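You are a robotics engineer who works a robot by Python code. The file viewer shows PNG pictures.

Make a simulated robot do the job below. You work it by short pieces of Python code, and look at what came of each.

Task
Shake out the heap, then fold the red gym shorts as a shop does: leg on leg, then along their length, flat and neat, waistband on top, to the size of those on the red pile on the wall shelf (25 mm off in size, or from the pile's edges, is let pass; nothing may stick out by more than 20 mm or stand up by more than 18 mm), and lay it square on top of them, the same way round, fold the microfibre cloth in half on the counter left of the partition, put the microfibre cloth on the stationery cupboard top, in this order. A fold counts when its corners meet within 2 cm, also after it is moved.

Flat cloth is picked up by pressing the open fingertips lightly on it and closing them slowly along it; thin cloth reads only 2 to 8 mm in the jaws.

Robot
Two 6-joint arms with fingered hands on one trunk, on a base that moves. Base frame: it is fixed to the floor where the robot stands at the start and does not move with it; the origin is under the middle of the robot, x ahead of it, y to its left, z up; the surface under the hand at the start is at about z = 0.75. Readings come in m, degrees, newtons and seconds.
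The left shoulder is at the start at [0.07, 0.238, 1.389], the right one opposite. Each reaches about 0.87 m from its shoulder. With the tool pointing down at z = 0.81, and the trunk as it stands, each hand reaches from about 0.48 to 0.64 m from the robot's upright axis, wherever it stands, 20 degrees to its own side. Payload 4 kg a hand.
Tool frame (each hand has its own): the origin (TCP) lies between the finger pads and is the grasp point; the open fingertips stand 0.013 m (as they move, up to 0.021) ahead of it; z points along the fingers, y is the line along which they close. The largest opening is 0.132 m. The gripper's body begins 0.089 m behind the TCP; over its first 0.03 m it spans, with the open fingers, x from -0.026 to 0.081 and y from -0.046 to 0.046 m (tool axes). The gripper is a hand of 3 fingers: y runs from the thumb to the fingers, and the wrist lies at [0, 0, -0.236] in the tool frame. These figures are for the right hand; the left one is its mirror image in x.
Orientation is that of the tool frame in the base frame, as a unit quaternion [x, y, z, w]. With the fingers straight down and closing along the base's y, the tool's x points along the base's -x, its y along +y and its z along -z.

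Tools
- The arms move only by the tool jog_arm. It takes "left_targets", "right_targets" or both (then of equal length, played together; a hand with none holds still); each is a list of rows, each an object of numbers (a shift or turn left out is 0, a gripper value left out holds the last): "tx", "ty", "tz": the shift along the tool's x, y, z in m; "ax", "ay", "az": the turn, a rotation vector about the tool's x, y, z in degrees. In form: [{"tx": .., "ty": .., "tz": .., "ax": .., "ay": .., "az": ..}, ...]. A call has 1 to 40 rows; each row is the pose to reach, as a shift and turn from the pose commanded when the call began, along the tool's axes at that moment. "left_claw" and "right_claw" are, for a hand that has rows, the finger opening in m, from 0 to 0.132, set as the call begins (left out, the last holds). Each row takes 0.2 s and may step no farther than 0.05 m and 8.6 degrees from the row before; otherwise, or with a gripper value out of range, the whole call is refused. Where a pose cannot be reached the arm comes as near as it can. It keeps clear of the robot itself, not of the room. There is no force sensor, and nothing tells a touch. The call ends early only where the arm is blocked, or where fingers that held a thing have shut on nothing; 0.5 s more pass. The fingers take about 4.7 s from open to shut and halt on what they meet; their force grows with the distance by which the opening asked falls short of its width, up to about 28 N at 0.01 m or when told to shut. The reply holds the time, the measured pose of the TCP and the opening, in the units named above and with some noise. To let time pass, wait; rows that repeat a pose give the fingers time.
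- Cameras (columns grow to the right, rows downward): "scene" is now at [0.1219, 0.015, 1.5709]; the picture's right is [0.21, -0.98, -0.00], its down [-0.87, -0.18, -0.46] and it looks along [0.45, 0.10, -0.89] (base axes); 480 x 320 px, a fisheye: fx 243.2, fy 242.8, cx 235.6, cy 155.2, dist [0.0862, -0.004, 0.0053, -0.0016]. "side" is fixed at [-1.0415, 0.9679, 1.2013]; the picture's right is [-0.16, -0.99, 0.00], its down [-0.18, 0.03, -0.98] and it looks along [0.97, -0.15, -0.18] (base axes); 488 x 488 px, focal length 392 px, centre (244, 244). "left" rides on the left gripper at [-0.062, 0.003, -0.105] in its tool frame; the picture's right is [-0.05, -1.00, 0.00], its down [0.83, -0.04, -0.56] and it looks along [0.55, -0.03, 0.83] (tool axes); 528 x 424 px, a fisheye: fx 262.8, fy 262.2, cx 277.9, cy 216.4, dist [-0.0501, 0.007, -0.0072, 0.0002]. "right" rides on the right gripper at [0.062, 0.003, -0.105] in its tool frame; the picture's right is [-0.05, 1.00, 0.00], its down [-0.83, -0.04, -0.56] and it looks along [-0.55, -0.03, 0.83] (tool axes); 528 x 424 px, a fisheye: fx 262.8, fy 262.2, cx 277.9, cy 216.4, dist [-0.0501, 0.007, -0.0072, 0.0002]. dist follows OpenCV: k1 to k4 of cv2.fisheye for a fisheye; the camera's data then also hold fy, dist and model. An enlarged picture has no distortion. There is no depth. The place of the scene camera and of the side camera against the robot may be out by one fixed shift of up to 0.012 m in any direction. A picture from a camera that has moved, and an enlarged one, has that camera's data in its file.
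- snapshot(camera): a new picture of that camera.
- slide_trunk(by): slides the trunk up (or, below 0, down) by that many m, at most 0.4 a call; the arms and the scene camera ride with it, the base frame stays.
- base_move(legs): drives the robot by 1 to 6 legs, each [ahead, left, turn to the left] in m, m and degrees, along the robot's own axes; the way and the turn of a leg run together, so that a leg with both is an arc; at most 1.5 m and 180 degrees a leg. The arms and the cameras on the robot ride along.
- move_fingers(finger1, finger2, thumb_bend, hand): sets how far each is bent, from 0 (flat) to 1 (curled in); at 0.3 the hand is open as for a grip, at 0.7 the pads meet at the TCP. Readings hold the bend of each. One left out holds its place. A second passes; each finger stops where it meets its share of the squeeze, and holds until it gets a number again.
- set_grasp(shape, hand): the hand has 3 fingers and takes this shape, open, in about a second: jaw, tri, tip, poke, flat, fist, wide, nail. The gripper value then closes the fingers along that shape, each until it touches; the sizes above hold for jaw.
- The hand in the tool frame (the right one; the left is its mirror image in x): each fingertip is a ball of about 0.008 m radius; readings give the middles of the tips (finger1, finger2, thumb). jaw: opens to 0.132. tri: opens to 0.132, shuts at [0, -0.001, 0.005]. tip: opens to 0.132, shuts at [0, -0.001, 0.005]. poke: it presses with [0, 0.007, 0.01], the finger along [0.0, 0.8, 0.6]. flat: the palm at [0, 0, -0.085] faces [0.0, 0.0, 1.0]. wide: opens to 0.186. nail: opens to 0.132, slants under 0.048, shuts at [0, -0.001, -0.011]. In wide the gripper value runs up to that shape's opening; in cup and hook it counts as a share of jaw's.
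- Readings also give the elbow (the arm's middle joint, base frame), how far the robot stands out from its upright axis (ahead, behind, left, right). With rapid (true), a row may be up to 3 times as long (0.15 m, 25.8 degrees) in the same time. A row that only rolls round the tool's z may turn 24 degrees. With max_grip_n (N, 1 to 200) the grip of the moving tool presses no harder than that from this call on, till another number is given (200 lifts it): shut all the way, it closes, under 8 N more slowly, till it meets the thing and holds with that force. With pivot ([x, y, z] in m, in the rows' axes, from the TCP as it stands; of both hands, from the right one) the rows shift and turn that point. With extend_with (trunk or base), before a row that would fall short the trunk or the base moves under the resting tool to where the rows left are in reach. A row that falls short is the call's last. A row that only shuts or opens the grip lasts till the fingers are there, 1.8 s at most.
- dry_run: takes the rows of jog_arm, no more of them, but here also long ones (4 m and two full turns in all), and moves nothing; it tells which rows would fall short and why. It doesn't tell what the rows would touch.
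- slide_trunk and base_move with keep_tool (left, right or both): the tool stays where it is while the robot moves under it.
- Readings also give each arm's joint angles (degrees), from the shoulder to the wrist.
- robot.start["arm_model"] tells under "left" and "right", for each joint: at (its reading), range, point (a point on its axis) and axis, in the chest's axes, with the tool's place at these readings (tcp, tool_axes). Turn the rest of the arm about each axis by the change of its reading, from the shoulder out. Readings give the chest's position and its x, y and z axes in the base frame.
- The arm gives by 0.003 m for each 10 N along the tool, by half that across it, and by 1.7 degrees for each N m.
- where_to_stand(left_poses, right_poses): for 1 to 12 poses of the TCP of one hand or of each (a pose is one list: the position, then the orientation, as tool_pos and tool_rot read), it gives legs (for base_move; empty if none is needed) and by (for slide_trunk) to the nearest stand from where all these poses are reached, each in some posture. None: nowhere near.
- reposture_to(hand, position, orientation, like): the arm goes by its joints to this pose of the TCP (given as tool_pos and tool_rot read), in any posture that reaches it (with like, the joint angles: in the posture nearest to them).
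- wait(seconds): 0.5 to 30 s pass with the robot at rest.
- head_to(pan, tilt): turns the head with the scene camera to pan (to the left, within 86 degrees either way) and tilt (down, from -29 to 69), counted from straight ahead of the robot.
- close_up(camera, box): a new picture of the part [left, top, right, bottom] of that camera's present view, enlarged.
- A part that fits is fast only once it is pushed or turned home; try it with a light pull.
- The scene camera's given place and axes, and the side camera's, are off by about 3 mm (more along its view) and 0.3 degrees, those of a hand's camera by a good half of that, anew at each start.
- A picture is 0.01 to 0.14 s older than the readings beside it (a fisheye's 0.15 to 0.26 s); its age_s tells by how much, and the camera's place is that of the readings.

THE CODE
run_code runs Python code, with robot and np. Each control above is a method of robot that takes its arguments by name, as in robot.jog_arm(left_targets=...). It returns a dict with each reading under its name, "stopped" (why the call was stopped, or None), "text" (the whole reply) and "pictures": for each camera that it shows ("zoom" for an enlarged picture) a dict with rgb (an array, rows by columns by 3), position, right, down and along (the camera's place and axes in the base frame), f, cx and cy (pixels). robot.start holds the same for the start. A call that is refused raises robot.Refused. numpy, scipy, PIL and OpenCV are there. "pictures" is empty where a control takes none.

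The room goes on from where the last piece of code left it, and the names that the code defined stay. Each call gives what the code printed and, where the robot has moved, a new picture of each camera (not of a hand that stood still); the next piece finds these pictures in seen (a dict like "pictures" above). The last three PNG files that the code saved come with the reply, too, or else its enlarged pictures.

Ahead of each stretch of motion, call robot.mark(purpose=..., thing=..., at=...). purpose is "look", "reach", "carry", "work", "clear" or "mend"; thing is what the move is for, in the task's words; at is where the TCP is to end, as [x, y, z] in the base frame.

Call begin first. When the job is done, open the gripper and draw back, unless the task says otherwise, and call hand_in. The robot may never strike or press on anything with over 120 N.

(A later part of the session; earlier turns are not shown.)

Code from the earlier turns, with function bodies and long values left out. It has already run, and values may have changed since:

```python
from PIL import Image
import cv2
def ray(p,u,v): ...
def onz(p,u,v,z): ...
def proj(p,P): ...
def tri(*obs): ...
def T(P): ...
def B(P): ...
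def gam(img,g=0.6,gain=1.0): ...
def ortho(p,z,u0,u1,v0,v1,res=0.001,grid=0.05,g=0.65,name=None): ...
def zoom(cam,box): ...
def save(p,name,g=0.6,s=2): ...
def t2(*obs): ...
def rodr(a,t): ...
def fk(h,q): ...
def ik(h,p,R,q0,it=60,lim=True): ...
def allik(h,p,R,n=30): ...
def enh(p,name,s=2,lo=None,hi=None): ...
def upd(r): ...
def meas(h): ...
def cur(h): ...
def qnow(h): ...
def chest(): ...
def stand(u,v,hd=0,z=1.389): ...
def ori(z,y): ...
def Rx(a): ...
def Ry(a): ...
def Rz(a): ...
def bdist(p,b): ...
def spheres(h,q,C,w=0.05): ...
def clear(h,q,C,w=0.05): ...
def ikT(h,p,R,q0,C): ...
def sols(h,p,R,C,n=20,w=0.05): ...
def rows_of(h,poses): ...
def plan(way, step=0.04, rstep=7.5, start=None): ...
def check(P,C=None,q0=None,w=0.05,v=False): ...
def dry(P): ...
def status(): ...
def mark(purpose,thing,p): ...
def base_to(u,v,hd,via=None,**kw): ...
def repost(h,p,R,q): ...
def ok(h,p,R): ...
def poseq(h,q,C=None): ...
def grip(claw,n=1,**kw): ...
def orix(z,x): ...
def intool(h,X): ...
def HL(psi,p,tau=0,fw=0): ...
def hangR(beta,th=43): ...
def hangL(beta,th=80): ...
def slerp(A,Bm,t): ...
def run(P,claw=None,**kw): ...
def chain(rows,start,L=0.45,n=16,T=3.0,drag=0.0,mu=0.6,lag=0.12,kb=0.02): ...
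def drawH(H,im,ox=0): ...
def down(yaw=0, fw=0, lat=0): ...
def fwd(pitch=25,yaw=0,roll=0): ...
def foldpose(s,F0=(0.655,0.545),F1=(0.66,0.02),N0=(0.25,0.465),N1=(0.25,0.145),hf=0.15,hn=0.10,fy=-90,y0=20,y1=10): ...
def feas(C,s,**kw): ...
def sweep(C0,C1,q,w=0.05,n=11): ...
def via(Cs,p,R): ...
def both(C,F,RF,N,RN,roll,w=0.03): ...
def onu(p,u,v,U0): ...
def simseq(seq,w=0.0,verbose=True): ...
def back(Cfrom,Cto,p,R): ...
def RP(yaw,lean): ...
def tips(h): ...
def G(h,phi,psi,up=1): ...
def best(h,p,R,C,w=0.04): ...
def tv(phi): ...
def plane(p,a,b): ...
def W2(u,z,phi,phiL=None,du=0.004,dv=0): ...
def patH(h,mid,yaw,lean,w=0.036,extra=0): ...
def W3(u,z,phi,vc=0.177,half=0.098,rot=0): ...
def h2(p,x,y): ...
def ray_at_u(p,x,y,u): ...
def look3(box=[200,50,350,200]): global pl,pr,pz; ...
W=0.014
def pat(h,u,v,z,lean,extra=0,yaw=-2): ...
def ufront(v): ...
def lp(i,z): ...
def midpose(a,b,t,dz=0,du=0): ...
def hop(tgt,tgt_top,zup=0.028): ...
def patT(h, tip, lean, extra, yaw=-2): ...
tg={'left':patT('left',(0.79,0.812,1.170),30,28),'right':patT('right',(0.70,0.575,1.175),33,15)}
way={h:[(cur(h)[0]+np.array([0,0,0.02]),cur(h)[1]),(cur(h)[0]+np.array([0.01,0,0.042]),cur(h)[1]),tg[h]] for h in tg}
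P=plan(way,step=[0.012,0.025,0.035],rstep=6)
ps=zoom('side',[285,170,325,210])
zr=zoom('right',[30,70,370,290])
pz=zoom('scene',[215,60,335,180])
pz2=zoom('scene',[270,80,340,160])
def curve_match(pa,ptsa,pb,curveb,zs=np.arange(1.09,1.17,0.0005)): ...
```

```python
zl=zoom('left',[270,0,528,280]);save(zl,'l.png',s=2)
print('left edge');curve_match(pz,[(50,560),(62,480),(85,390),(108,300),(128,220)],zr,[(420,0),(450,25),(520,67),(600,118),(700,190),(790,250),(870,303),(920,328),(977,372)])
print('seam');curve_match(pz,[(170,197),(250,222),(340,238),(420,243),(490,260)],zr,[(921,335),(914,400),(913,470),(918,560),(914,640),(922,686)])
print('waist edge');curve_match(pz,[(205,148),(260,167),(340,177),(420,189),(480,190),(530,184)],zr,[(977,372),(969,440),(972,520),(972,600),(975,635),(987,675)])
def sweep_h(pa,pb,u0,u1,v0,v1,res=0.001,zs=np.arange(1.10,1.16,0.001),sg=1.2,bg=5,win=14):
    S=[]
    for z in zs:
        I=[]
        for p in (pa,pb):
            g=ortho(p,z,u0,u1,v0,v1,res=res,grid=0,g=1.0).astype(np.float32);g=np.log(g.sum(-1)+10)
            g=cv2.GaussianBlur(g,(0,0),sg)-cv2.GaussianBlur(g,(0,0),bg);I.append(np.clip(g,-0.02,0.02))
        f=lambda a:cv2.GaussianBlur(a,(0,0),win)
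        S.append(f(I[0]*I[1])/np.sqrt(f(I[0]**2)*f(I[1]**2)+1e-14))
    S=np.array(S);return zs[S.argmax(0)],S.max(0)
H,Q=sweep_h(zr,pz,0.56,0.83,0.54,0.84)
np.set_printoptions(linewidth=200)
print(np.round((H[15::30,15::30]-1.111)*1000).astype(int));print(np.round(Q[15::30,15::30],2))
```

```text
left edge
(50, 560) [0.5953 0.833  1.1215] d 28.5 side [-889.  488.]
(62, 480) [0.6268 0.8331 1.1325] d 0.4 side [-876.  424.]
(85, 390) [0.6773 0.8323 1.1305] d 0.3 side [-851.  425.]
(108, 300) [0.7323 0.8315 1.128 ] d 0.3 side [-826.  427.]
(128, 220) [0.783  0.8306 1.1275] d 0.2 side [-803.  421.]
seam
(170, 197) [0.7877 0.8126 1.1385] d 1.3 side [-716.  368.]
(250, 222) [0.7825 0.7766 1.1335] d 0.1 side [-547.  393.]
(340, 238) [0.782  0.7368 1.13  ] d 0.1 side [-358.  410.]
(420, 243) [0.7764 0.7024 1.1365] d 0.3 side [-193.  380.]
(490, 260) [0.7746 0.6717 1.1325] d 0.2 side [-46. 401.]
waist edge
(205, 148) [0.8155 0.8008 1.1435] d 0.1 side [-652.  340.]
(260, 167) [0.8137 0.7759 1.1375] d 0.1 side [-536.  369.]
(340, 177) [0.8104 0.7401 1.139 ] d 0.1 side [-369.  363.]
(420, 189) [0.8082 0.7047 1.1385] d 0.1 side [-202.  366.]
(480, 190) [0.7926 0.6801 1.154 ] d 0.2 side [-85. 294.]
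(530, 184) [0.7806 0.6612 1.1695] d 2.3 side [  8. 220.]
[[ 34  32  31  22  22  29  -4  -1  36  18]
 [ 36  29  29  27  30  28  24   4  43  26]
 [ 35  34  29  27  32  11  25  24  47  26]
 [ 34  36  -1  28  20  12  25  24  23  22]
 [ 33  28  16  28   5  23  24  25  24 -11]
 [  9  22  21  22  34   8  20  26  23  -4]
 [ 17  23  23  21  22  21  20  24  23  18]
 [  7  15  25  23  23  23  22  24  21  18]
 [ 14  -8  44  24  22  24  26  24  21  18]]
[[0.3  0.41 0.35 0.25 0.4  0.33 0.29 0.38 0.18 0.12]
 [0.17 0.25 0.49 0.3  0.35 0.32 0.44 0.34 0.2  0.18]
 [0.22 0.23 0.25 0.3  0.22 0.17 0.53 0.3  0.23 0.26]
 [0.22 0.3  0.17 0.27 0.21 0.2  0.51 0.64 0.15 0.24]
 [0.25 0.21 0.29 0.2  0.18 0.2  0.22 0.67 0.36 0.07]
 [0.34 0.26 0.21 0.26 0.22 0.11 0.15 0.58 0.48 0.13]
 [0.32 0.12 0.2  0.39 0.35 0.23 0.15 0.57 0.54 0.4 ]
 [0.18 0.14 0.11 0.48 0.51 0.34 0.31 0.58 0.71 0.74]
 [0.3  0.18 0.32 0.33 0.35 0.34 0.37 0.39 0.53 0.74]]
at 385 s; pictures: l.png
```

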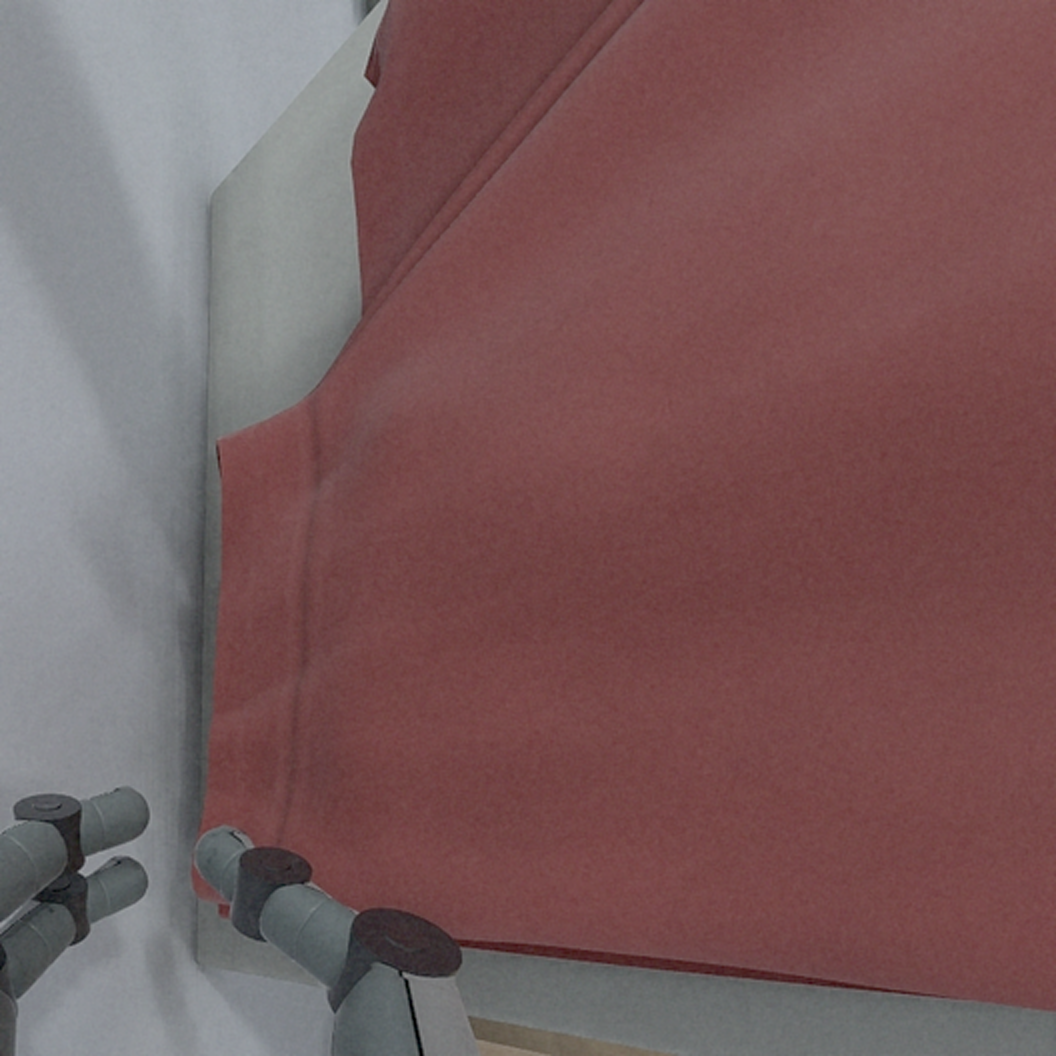

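```python
def zavg(cam,box,n=5):
    ps_=[zoom(cam,box) for _ in range(n)];p=dict(ps_[0]);p['rgb']=np.mean([q['rgb'].astype(np.float32) for q in ps_],0)
    for k in ('position','right','down','along'):p[k]=np.mean([q[k] for q in ps_],0)
    return p
def orthof(p,z,us,vs):
    UU,VV=np.meshgrid(us,vs,indexing='ij');X=B(np.stack([UU,VV,np.full_like(UU,z)],-1));m=proj(p,X).astype(np.float32)
    rgb=np.ascontiguousarray(p['rgb'].astype(np.float32));im=cv2.remap(rgb,m[...,0],m[...,1],cv2.INTER_LINEAR)
    ok=(im[...,0]>1.5*im[...,1])&(im[...,0]>15)
    return np.log(im.sum(-1)+10),ok.astype(np.float32)
def hmap(pics,u0=0.55,u1=0.84,v0=0.53,v1=0.85,res=0.001,zs=np.arange(1.10,1.16,0.001),sg=0.9,bg=4,win=10):
    us=np.arange(u1,u0,-res);vs=np.arange(v1,v0,-res);S=[];f=lambda a,s=win:cv2.GaussianBlur(a,(0,0),s)
    for z in zs:
        I=[]
        for p in pics:
            g,ok=orthof(p,z,us,vs);ok=cv2.erode(ok,np.ones((3,3)))
            g=(f(g*ok,sg)/(f(ok,sg)+1e-6)-f(g*ok,bg)/(f(ok,bg)+1e-6))*ok;I.append((np.clip(g,-0.015,0.015),ok))
        s=0;wt=0
        for i in range(len(I)):
            for j in range(i):
                m=I[i][1]*I[j][1];a=I[i][0]*m;b=I[j][0]*m;w_=f(m)
                s=s+w_*f(a*b)/np.sqrt(f(a*a)*f(b*b)+1e-14);wt=wt+w_
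        S.append(s/(wt+0.3))
    S=np.array(S);return us,vs,zs[S.argmax(0)],S.max(0)
def showH(us,vs,H,Q,z0=1.111,st=20,qmin=0.2):
    print('      '+' '.join('%4d'%round(v*1000) for v in vs[st//2::st]))
    for i in range(st//2,len(us),st):
        print('%.3f '%us[i]+' '.join('%4d'%round((H[i,j]-z0)*1000) if Q[i,j]>qmin else '   .' for j in range(st//2,len(vs),st)))
A=zavg('right',[30,0,370,290]);A2=zavg('left',[270,0,528,280]);A3=zavg('scene',[215,60,335,170])
us,vs,H,Q=hmap([A,A2,A3]);showH(us,vs,H,Q)
print(np.percentile(Q,[10,50,90]))
```

```text
840  820  800  780  760  740  720  700  680  660  640  620  600  580  560  540
0.830    .    2    .    .   15    8    .    .    .    .    .    .    .    .    .    .
0.810    .    .    1    .    .    7    .    7   24   24   22    .    .    .    .    .
0.790    .    .   28    .    6    7    8    9    .   22   22    .    .    .    .    .
0.770    .    .   24    .    .    .    .    .    .    .   23    .   12    .    .    .
0.750    .    .   27    .    .    .    .    .    .    .   26   19   18   21    .    .
0.730   16   26   27   28    .   13   25    .    .    .   22   21   20   14    .    .
0.710   16   26   26    .   22   22   23   24    .    .   24   23   26   24    .    .
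0.690   15   24    .    .   19    .    .    .    .    .   18   25   24   22    .    .
0.670    .   43   24    .   19    .   28    .    .   22    .   26   24   21   15    .
0.650    .   25   26   23   17    .   20   34    .   22    .   24   24   38   15    .
0.630    .   25    .    .   17   18   18   23    .   22   21   21   24   22   17    .
0.610    .   14    .    6    .   18   21   23   24   24   21   22   22   21   18    .
0.590    6    .    .   22   22   21   22   24   24   24   25   24   22   21   17    .
0.570    .    .   19   21   21   20   20   22   23   23   23   22   22   20  -10    .
[0.0609 0.2088 0.4387]
at 385 s; pictures: 607_zoom.png, 608_zoom.png, 609_zoom.png
```

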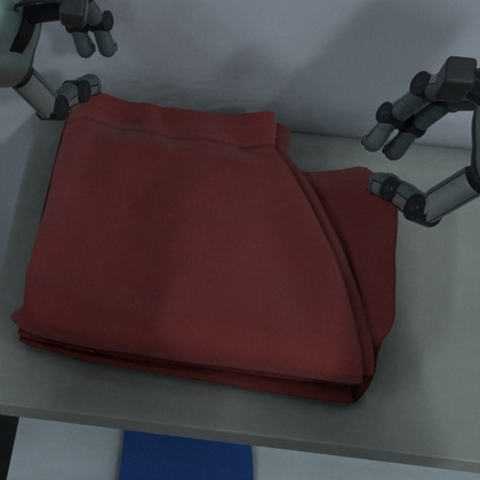

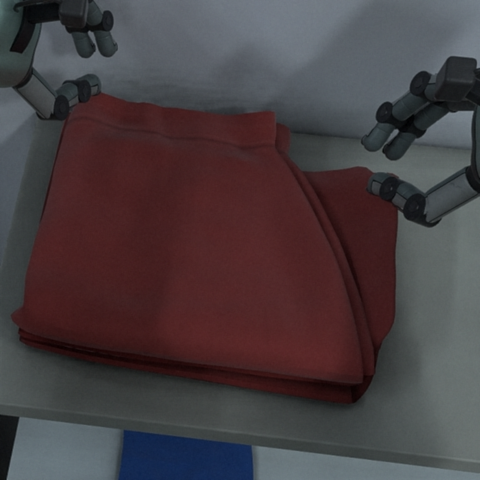

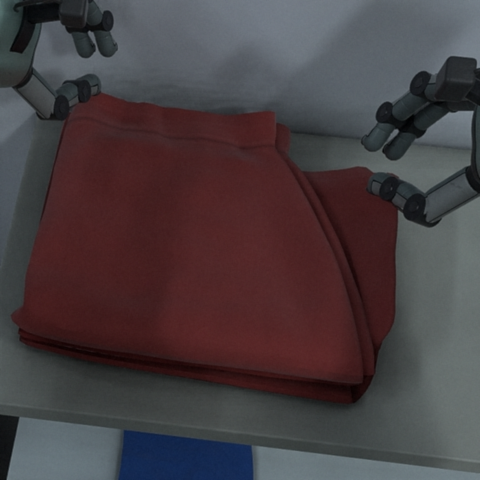

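```python
def wp(z): return {'left':patT('left',(0.808,0.811,z),30,28),'right':patT('right',(0.806,0.660,z-0.002),37,30)}
top=wp(1.162);mid=wp(1.132);low=wp(1.119)
way={h:[top[h],mid[h],low[h]] for h in top}
P=plan(way,step=[0.03,0.012,0.005],rstep=6);check(P,w=W);dry(P)
```

```text
left rows 11 ikerr 0.0002 maxdq 4 clear (0.022, 'wall', 'finger', 4) qend [ 49.  -0.  44.  35. -60. -20.]
right rows 11 ikerr 0.0001 maxdq 9 clear (0.025, 'wall', 'tip', 4) qend [ 51.  -6.  37.  41. -52. -27.]
arm-arm 0.127
every row is in reach
left fingertips at the last pose, as now bent (base frame): [[1.001, 0.567, 1.143], [1.014, 0.585, 1.134], [0.984, 0.584, 1.12]]
right fingertips at the last pose, as now bent (base frame): [[0.964, 0.442, 1.144], [0.968, 0.421, 1.134], [0.944, 0.437, 1.118]]
at 385 s; pictures: scene, side
```

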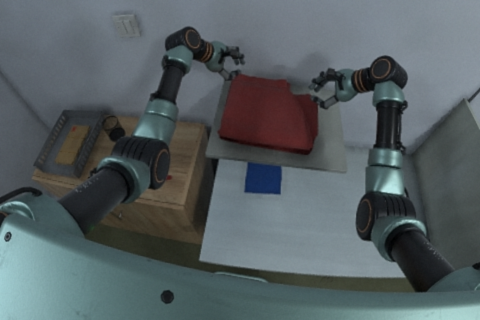

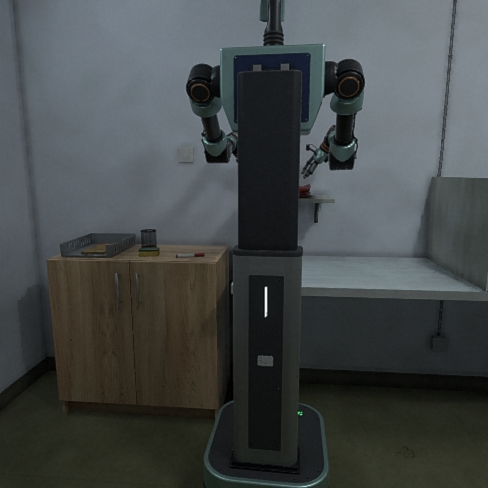

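```python
mark('work','red gym shorts',low['right'][0])
run(P);status()
for h in P: print(h,np.round(tips(h),4))
look3()
```

```text
left p [0.8176 0.812  1.1323] z [ 0.53 -0.52 -0.67] y [ 0.78 -0.03  0.63] w 0.0129 q [ 48.   -0.3  47.   34.7 -60.8 -18.9] ('err', array([-0.0007, -0.0006,  0.0005]))
right p [0.8153 0.656  1.1317] z [ 0.57  0.58 -0.58] y [ 0.73 -0.03  0.68] w 0.0137 q [ 49.7  -5.6  39.5  40.4 -53.3 -26. ] ('err', array([-0.0001, -0.0013,  0.0014]))
chest [0.042 0.72  1.489] hd -1.8 t 388.1
left [[0.827  0.799  1.1429]
 [0.8355 0.8194 1.1336]
 [0.8081 0.8109 1.1193]]
right [[0.8249 0.668  1.1434]
 [0.8334 0.6491 1.1335]
 [0.8071 0.6589 1.1201]]
at 388 s; pictures: scene, right, left, side, z.png, l.png, r.png
```

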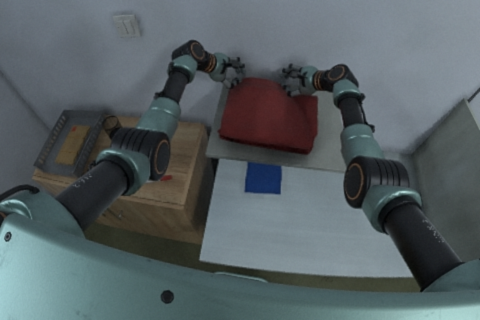

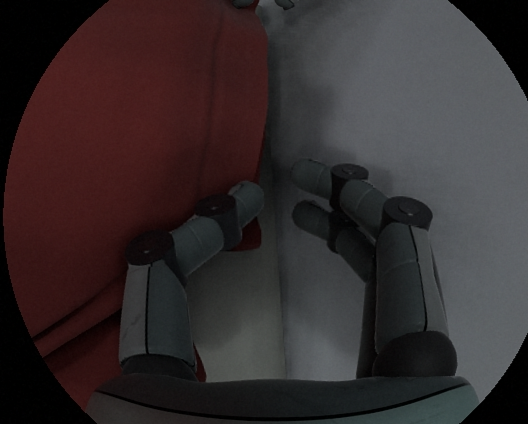

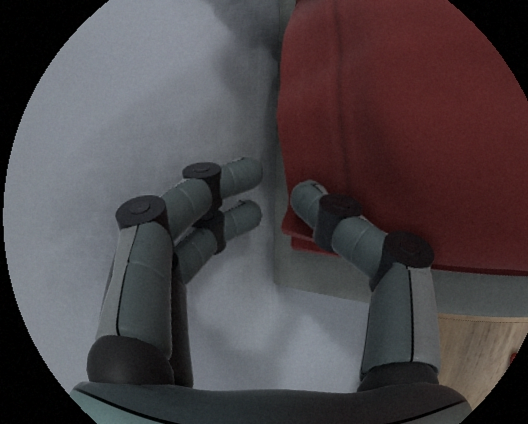

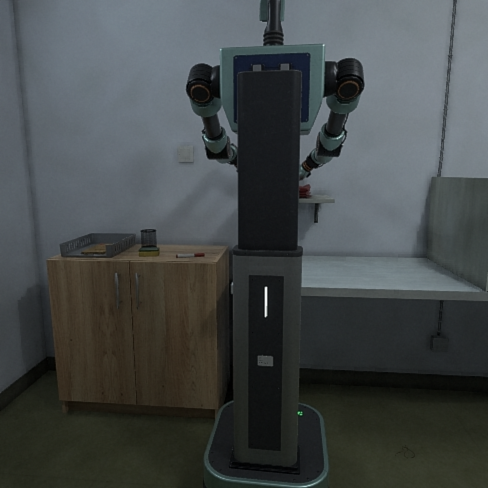

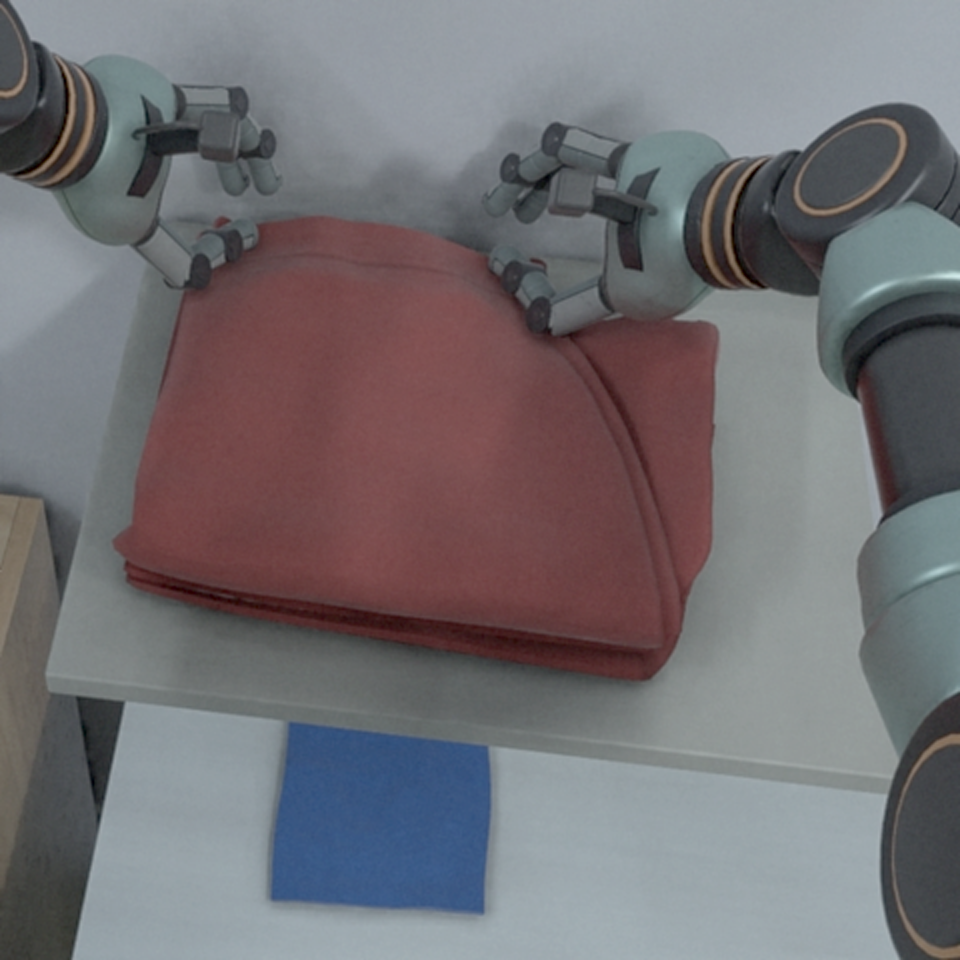

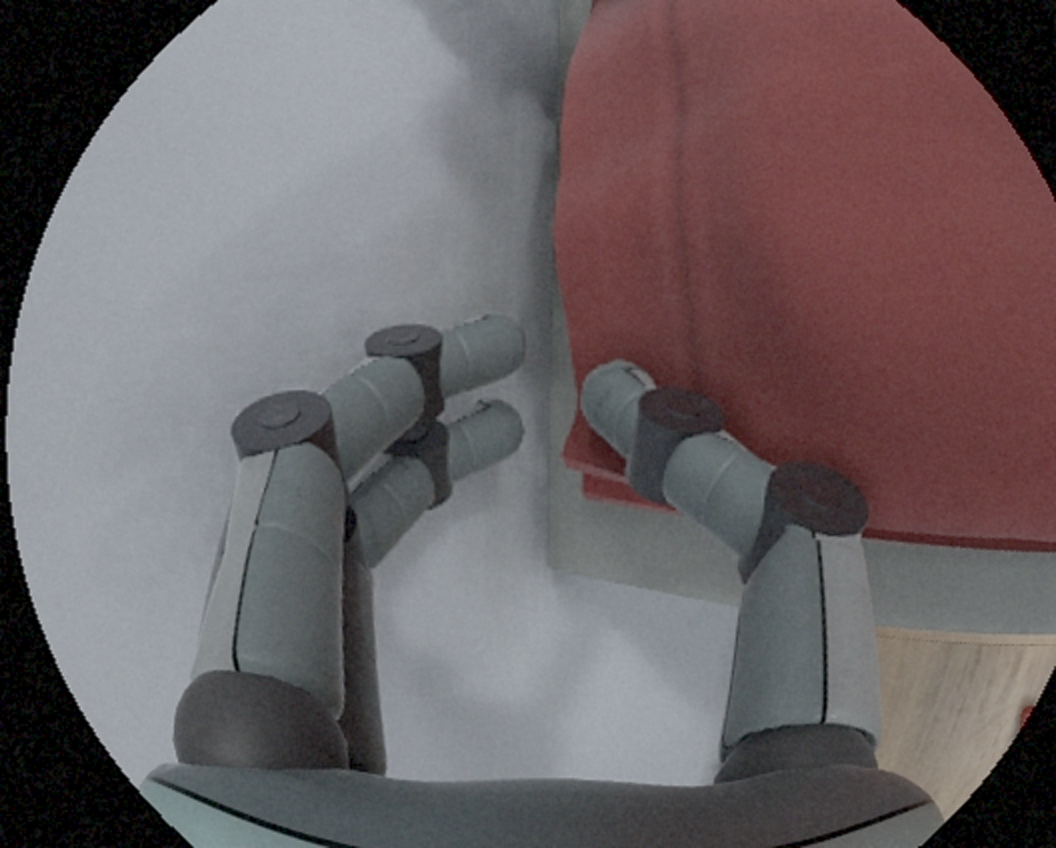

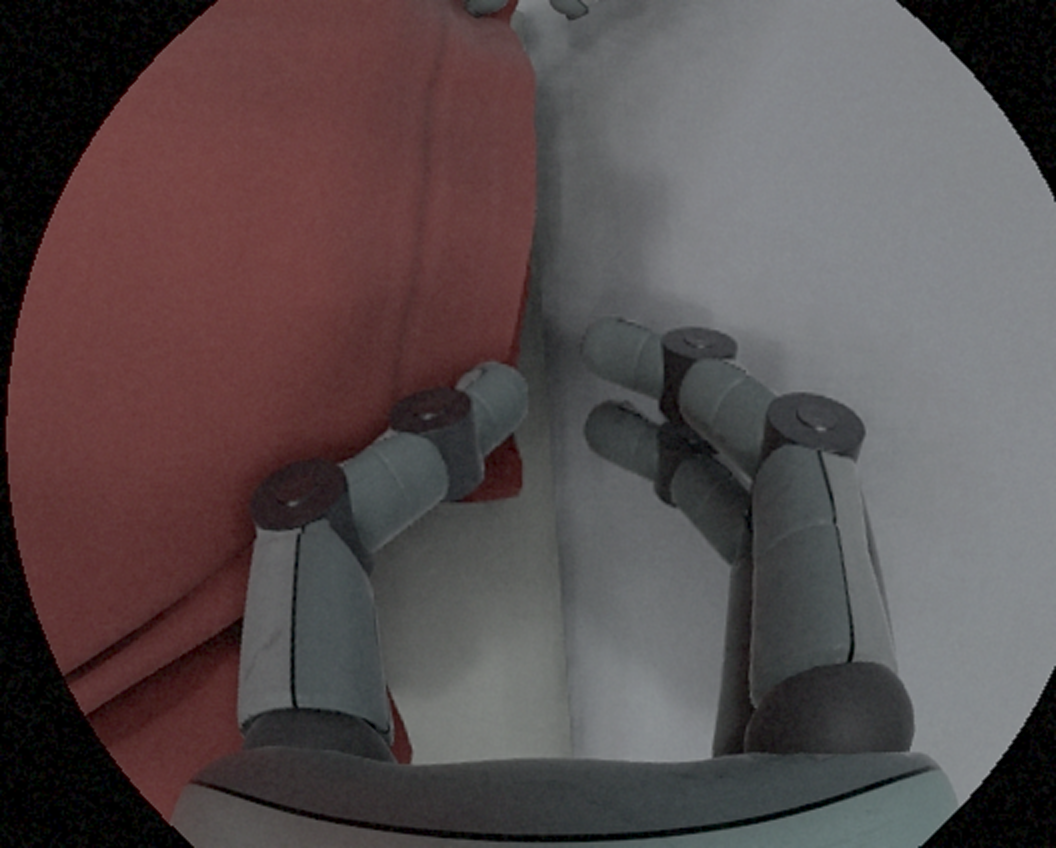

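```python
W2=0.036
def ep(i,dz=0,dv=0):
    if i==0: return {'left':patH('left',(0.733,0.814-dv*0.3,1.124+dz),-2,30,w=W2,extra=2),'right':patH('right',(0.733,0.559+dv,1.112+dz),2,33,w=W2,extra=2)}
    return {'left':patH('left',(0.650,0.817-dv*0.3,1.125+dz),-2,33,w=W2),'right':patH('right',(0.640,0.563+dv,1.115+dz),2,35,w=W2)}
def hop2(i,up):
    t=ep(i,0.05,0.008);m=ep(i,0.022,0.006);l=ep(i)
    t['left']=ep(i,0.038)['left'];m['left']=ep(i,0.012)['left']
    way={h:[(cur(h)[0]+np.array([-0.003,0,up]),cur(h)[1]),t[h],m[h],l[h]] for h in t}
    return plan(way,step=[0.015,0.03,0.014,0.007],rstep=6)
P=hop2(0,0.04);check(P,w=W2);dry(P)
for h in P:
    p,R=P[h][-1];sx=1 if h=='right' else -1
    print(h,[np.round(p+R@t,3) for t in ([0.012*sx,0.008+W2/2,0.005],[-0.012*sx,0.008+W2/2,0.005],[0,-0.009-W2/2,0.004])])
```

```text
left rows 16 ikerr 0.0001 maxdq 5 clear (0.014, 'wall', 'tip', 0) qend [ 53.  -1.  45.  30. -89.  -0.]
right rows 16 ikerr 0.0002 maxdq 7 clear (0.018, 'wall', 'tip', 0) qend [ 60.   3.  29.  35. -85. -11.]
arm-arm 0.127
every row is in reach
left fingertips at the last pose, as now bent (base frame): [[0.92, 0.586, 1.135], [0.928, 0.605, 1.123], [0.895, 0.605, 1.126]]
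right fingertips at the last pose, as now bent (base frame): [[0.864, 0.37, 1.125], [0.862, 0.35, 1.112], [0.834, 0.366, 1.114]]
left [array([0.757, 0.797, 1.136]), array([0.759, 0.818, 1.124]), array([0.706, 0.81 , 1.123])]
right [array([0.757, 0.575, 1.125]), array([0.759, 0.555, 1.112]), array([0.706, 0.563, 1.111])]
at 388 s; pictures: scene, side
```

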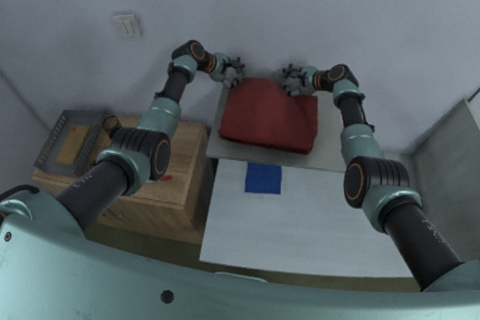

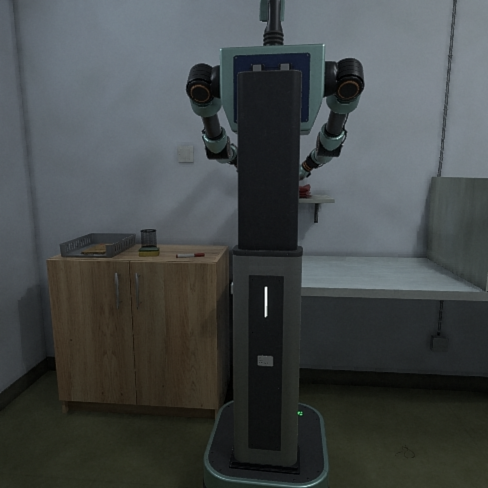

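```python
mark('work','red gym shorts',P['right'][-1][0])
run({h:P[h][:3] for h in P})
run({h:P[h][3:] for h in P},claw={'left':W2,'right':W2});status()
for h in P: print(h,np.round(tips(h),4))
ps=zoom('side',[285,170,325,210]);save(ps,'s.png',s=2)
pz=zoom('scene',[200,50,350,200]);save(pz,'z.png',s=2)
pr=robot.snapshot(camera='right')['pictures']['right'];save(pr,'r.png')
```

```text
left p [0.7306 0.8104 1.1321] z [ 0.12 -0.51 -0.86] y [ 0.99 -0.03  0.15] w 0.0353 q [ 51.6  -0.8  48.   29.5 -90.4   0.9] ('err', array([-0.0013, -0.0006,  0.0013]))
right p [0.731  0.5607 1.1215] z [ 0.11  0.55 -0.83] y [0.99 0.04 0.16] w 0.0361 q [ 58.    2.9  32.8  35.5 -86.5 -10. ] ('err', array([-0.0008, -0.0008,  0.0025]))
chest [0.041 0.72  1.489] hd -1.8 t 392.9
left [[0.7559 0.7966 1.137 ]
 [0.7579 0.8174 1.1253]
 [0.705  0.8096 1.1246]]
right [[0.7561 0.5742 1.1279]
 [0.7575 0.554  1.1143]
 [0.7052 0.5616 1.1144]]
at 393 s; pictures: scene, right, left, side, s.png, z.png, r.png
```

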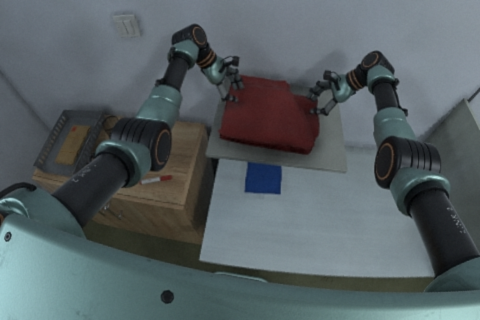

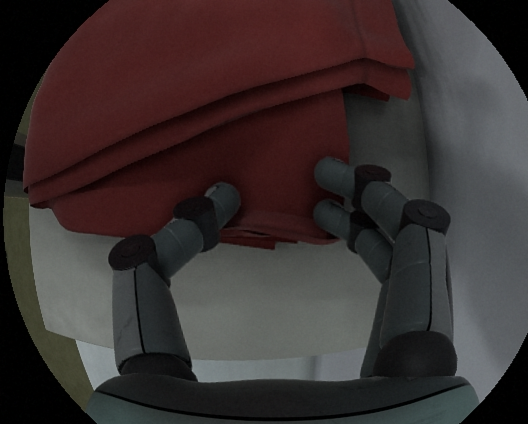

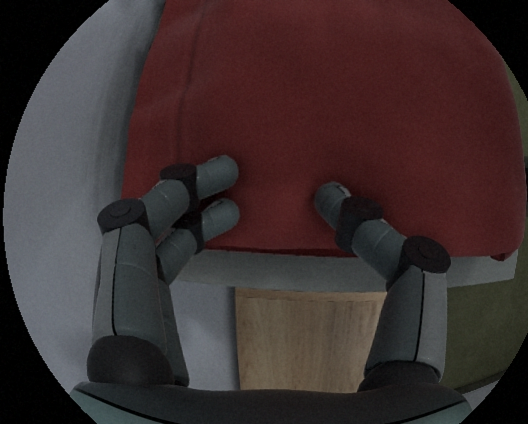

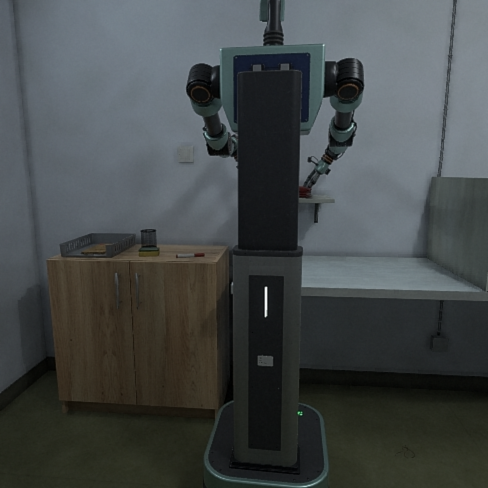

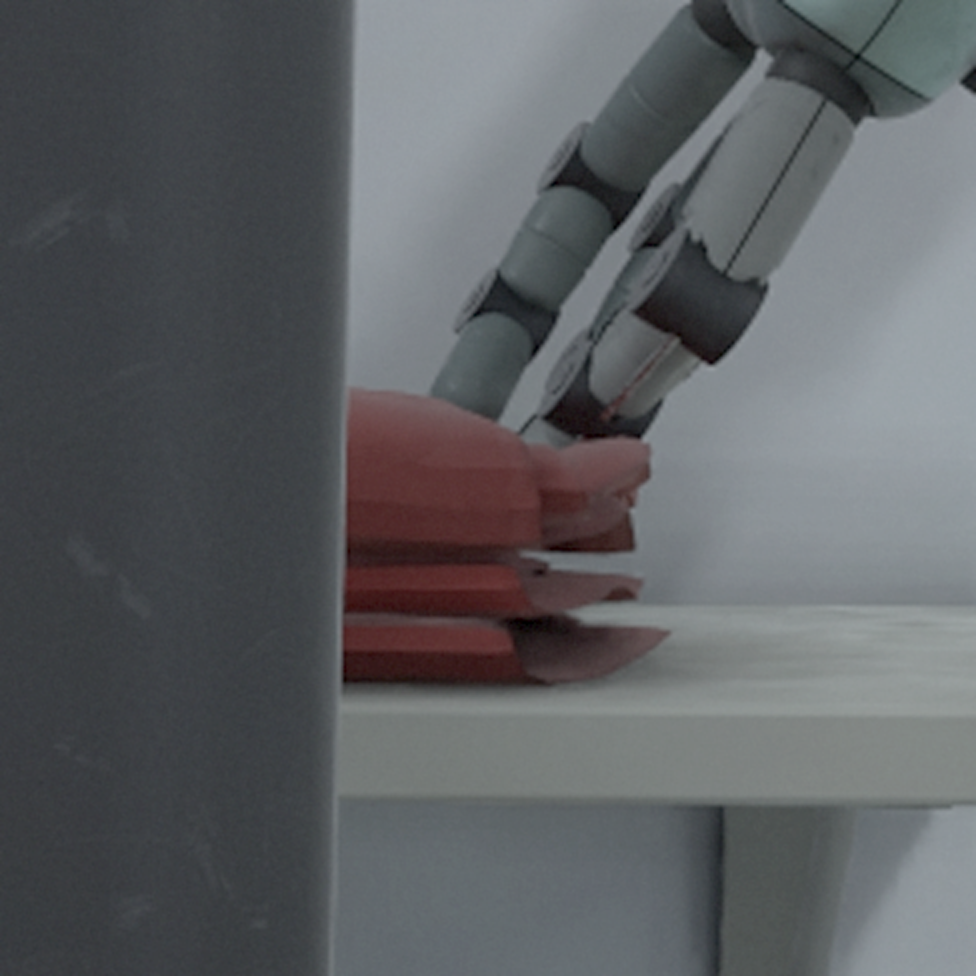

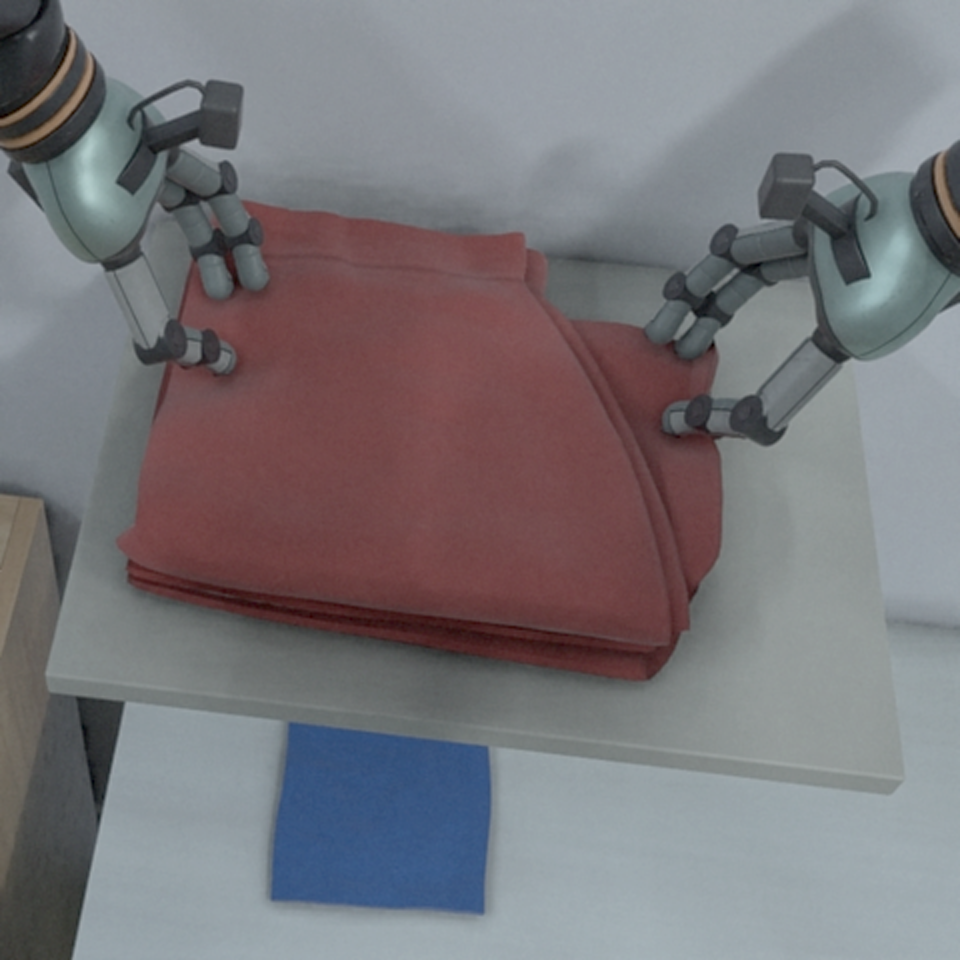

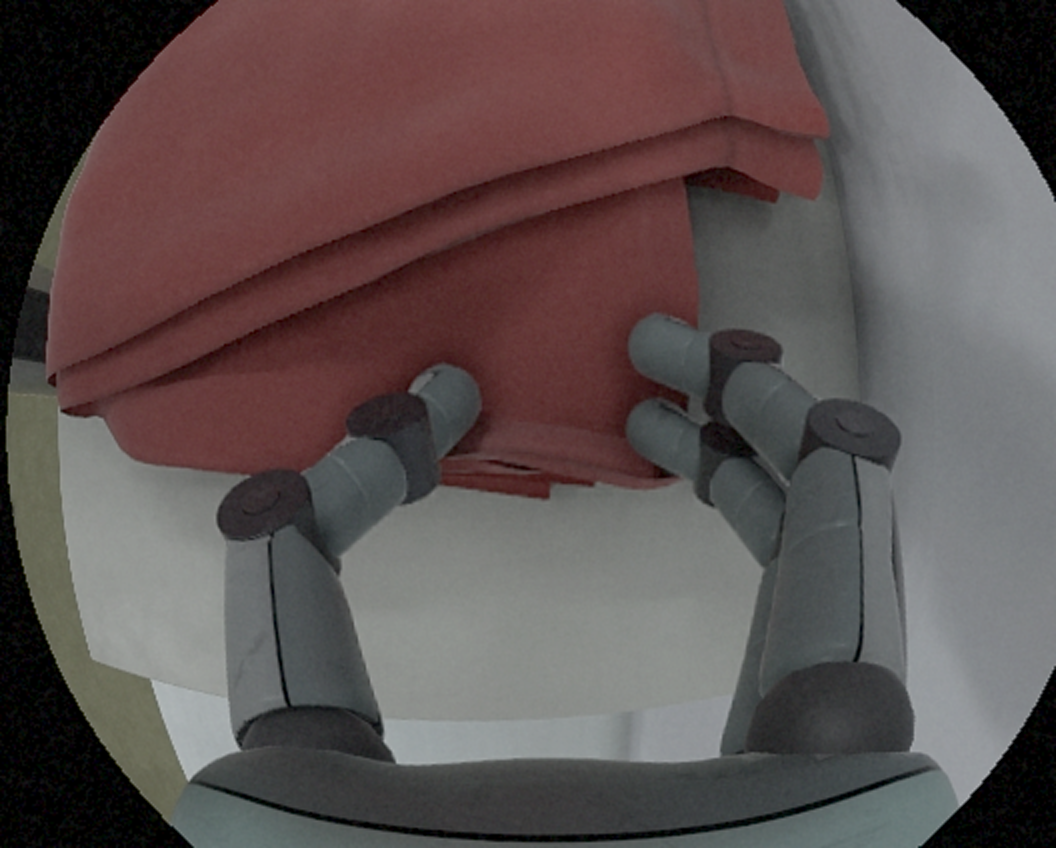

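```python
def ep1(dzl,dzr): return {'left':patH('left',(0.650,0.815,1.126+dzl),-2,33,w=W2),'right':patH('right',(0.640,0.560,1.117+dzr),2,35,w=W2)}
t=ep1(0.034,0.042);m=ep1(0.012,0.016);l=ep1(0,0)
way={h:[(cur(h)[0]+np.array([0,0,0.034 if h=='left' else 0.042]),cur(h)[1]),t[h],m[h],l[h]] for h in t}
P=plan(way,step=[0.015,0.03,0.014,0.006],rstep=6);check(P,w=W2)
mark('work','red gym shorts',P['right'][-1][0])
run(P);status()
for h in P: print(h,np.round(tips(h),4))
ps=zoom('side',[285,170,325,210]);save(ps,'s.png',s=2)
pz=zoom('scene',[200,50,350,200]);save(pz,'z.png',s=2)
pr=robot.snapshot(camera='right')['pictures']['right'];save(pr,'r.png')
```

```text
left rows 12 ikerr 0.0002 maxdq 9 clear (0.034, 'shelf', 'tip', 11) qend [  35.    0.   76.   34. -102.    7.]
right rows 12 ikerr 0.0002 maxdq 13 clear (0.025, 'shelf', 'tip', 11) qend [  36.    5.   72.   40. -102.    2.]
arm-arm 0.214
left p [0.6484 0.8111 1.1337] z [ 0.09 -0.55 -0.83] y [ 0.99 -0.03  0.12] w 0.0357 q [  34.6    0.2   77.4   34.1 -102.3    8.2] ('err', array([-0.0006, -0.0014,  0.0007]))
right p [0.638  0.5615 1.1243] z [ 0.09  0.58 -0.81] y [0.99 0.03 0.13] w 0.0361 q [  35.     5.1   73.8   40.9 -102.     2.3] ('err', array([-0.001 , -0.0008,  0.0002]))
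chest [0.041 0.719 1.489] hd -1.8 t 396.8
left [[0.6738 0.7973 1.1385]
 [0.6745 0.8192 1.1263]
 [0.6226 0.81   1.127 ]]
right [[0.6632 0.5747 1.1305]
 [0.6663 0.5555 1.1172]
 [0.612  0.5625 1.1179]]
at 397 s; pictures: scene, right, left, side, s.png, z.png, r.png
```

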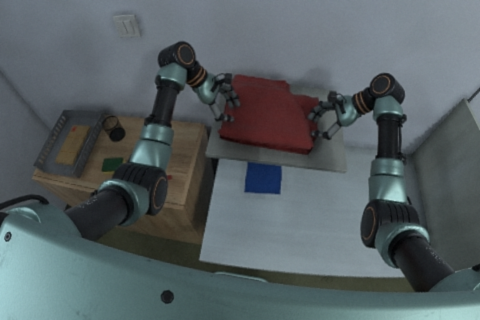

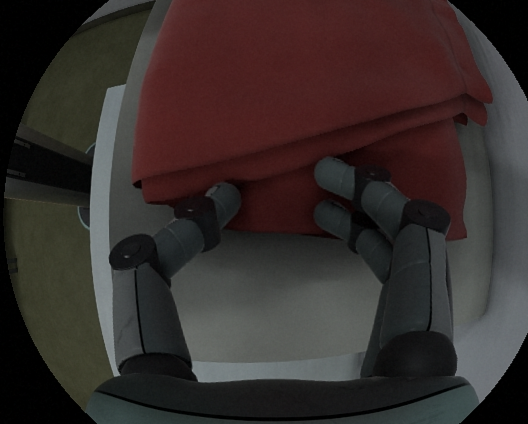

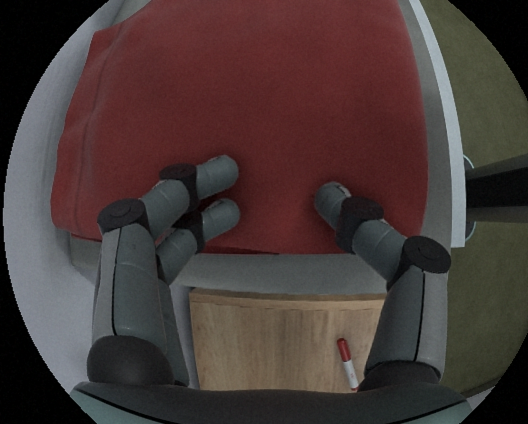

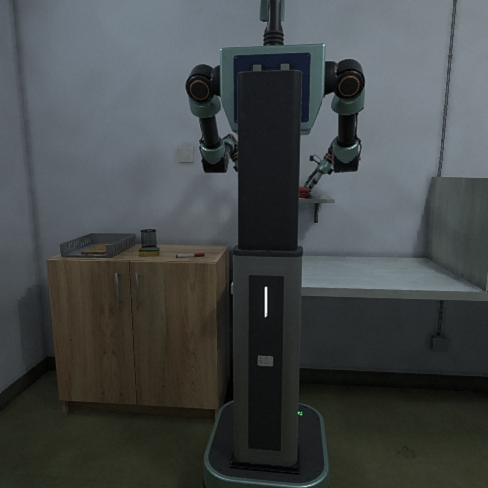

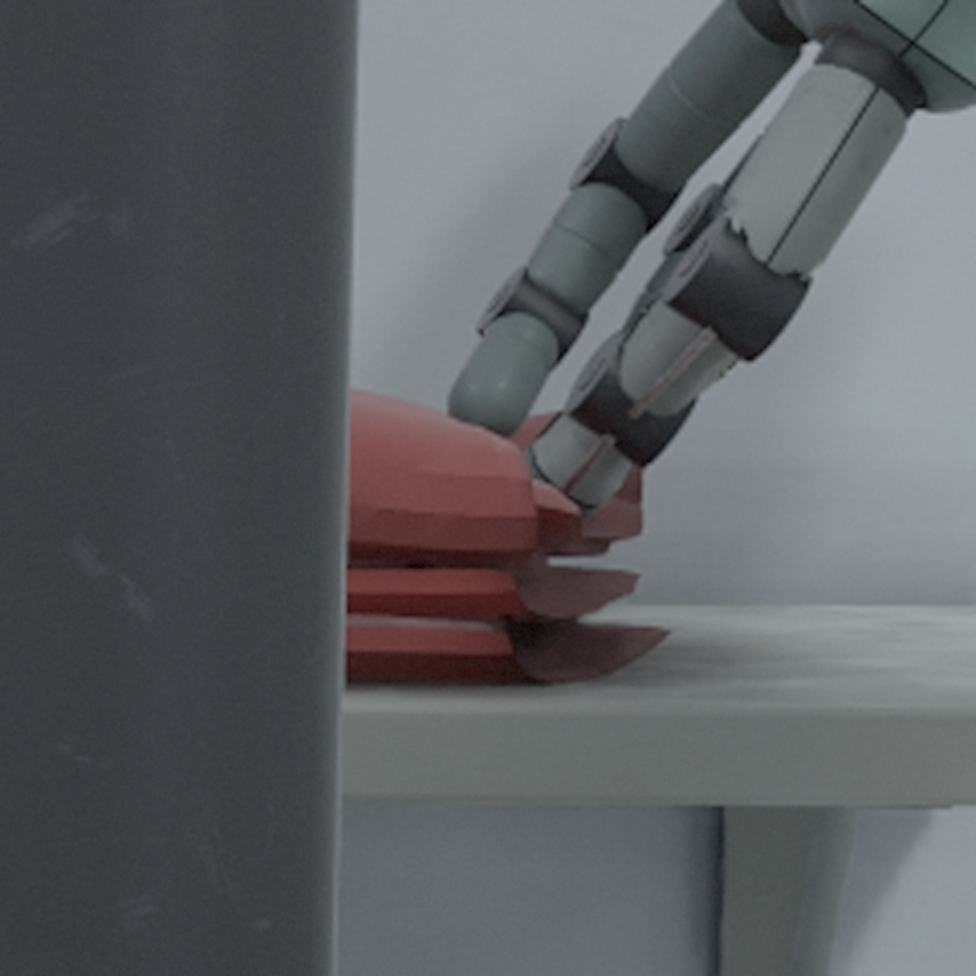

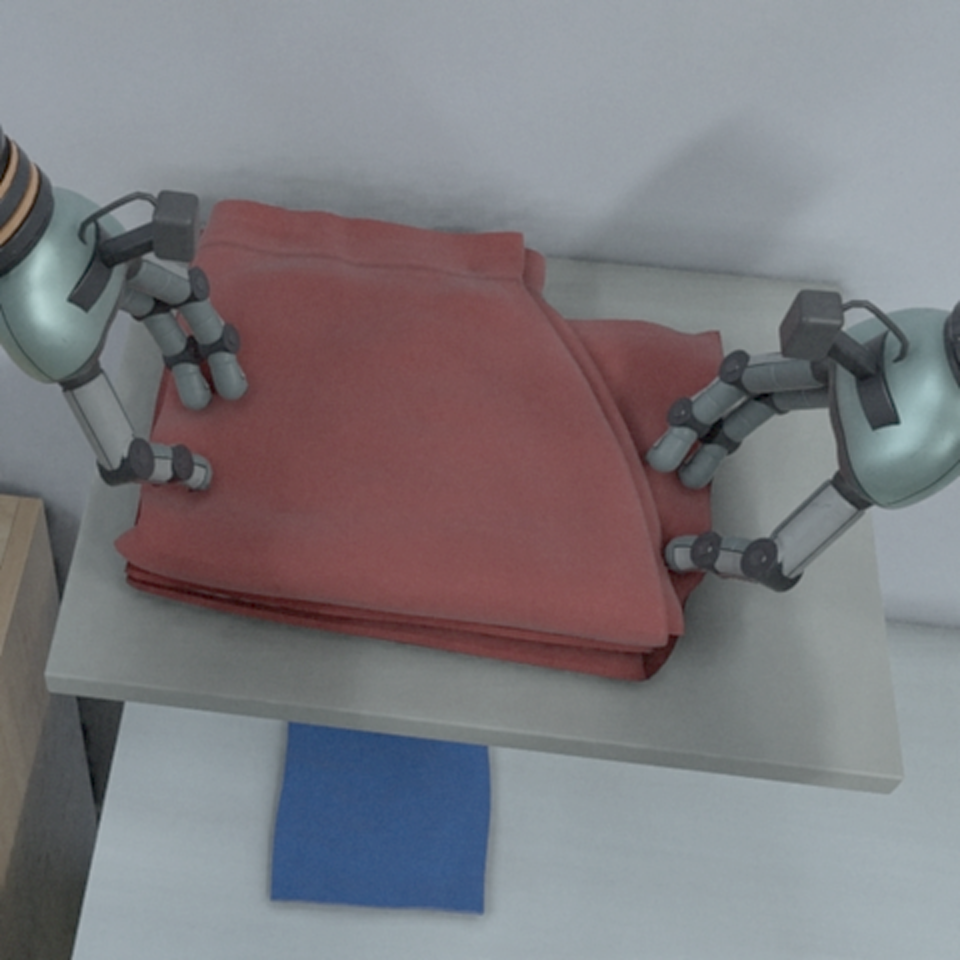

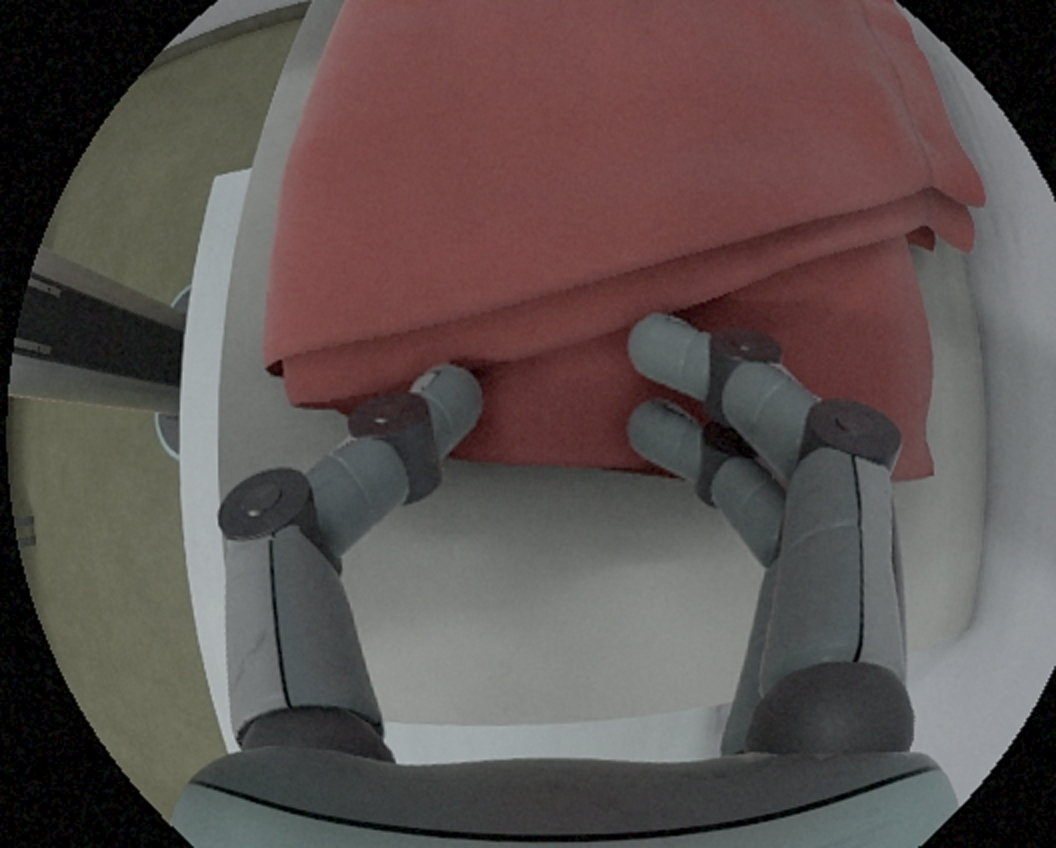

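```python
tg={'left':(np.array([0.575,0.835,1.19]),G('left',-58,35,1)),'right':(np.array([0.575,0.555,1.19]),G('right',-58,35,1))}
way={h:[(cur(h)[0]+np.array([0,0,0.018]),cur(h)[1]),(cur(h)[0]+np.array([-0.008,0,0.045]),cur(h)[1]),tg[h]] for h in tg}
P=plan(way,step=[0.01,0.02,0.03],rstep=6);check(P,w=W2)
mark('clear','red gym shorts',tg['left'][0])
run(P);status()
ps=zoom('side',[285,170,325,210]);save(ps,'s.png',s=2)
pz=zoom('scene',[210,55,335,180]);save(pz,'z.png',s=2)
zr=zoom('right',[130,0,450,300]);zl=zoom('left',[100,0,420,300])
Image.fromarray(np.hstack([gam(zl['rgb'],0.6),gam(zr['rgb'],0.6)])).resize((2112,2*zl['rgb'].shape[0]),Image.BICUBIC).save('lr.png')
```

```text
left rows 9 ikerr 0.0001 maxdq 9 clear (0.044, 'shelf', 'tip', 0) qend [ 11.   8. 117.  41. -92.   8.]
right rows 9 ikerr 0.0001 maxdq 8 clear (0.035, 'shelf', 'tip', 0) qend [ 14.  12. 113.  48. -91.   5.]
arm-arm 0.226
left p [0.5723 0.8337 1.191 ] z [ 0.44 -0.57 -0.69] y [0.85 0.   0.53] w 0.0365 q [ 10.6   7.1 118.5  40.4 -92.7   7.9] ('err', array([-0.0027, -0.0013,  0.001 ]))
right p [0.5721 0.554  1.1906] z [ 0.44  0.57 -0.69] y [ 0.85 -0.    0.53] w 0.0361 q [ 13.   13.2 114.2  48.3 -91.3   5.9] ('err', array([-0.0029, -0.001 ,  0.0006]))
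chest [0.039 0.72  1.488] hd -1.8 t 399.9
at 400 s; pictures: scene, right, left, side, s.png, z.png
```

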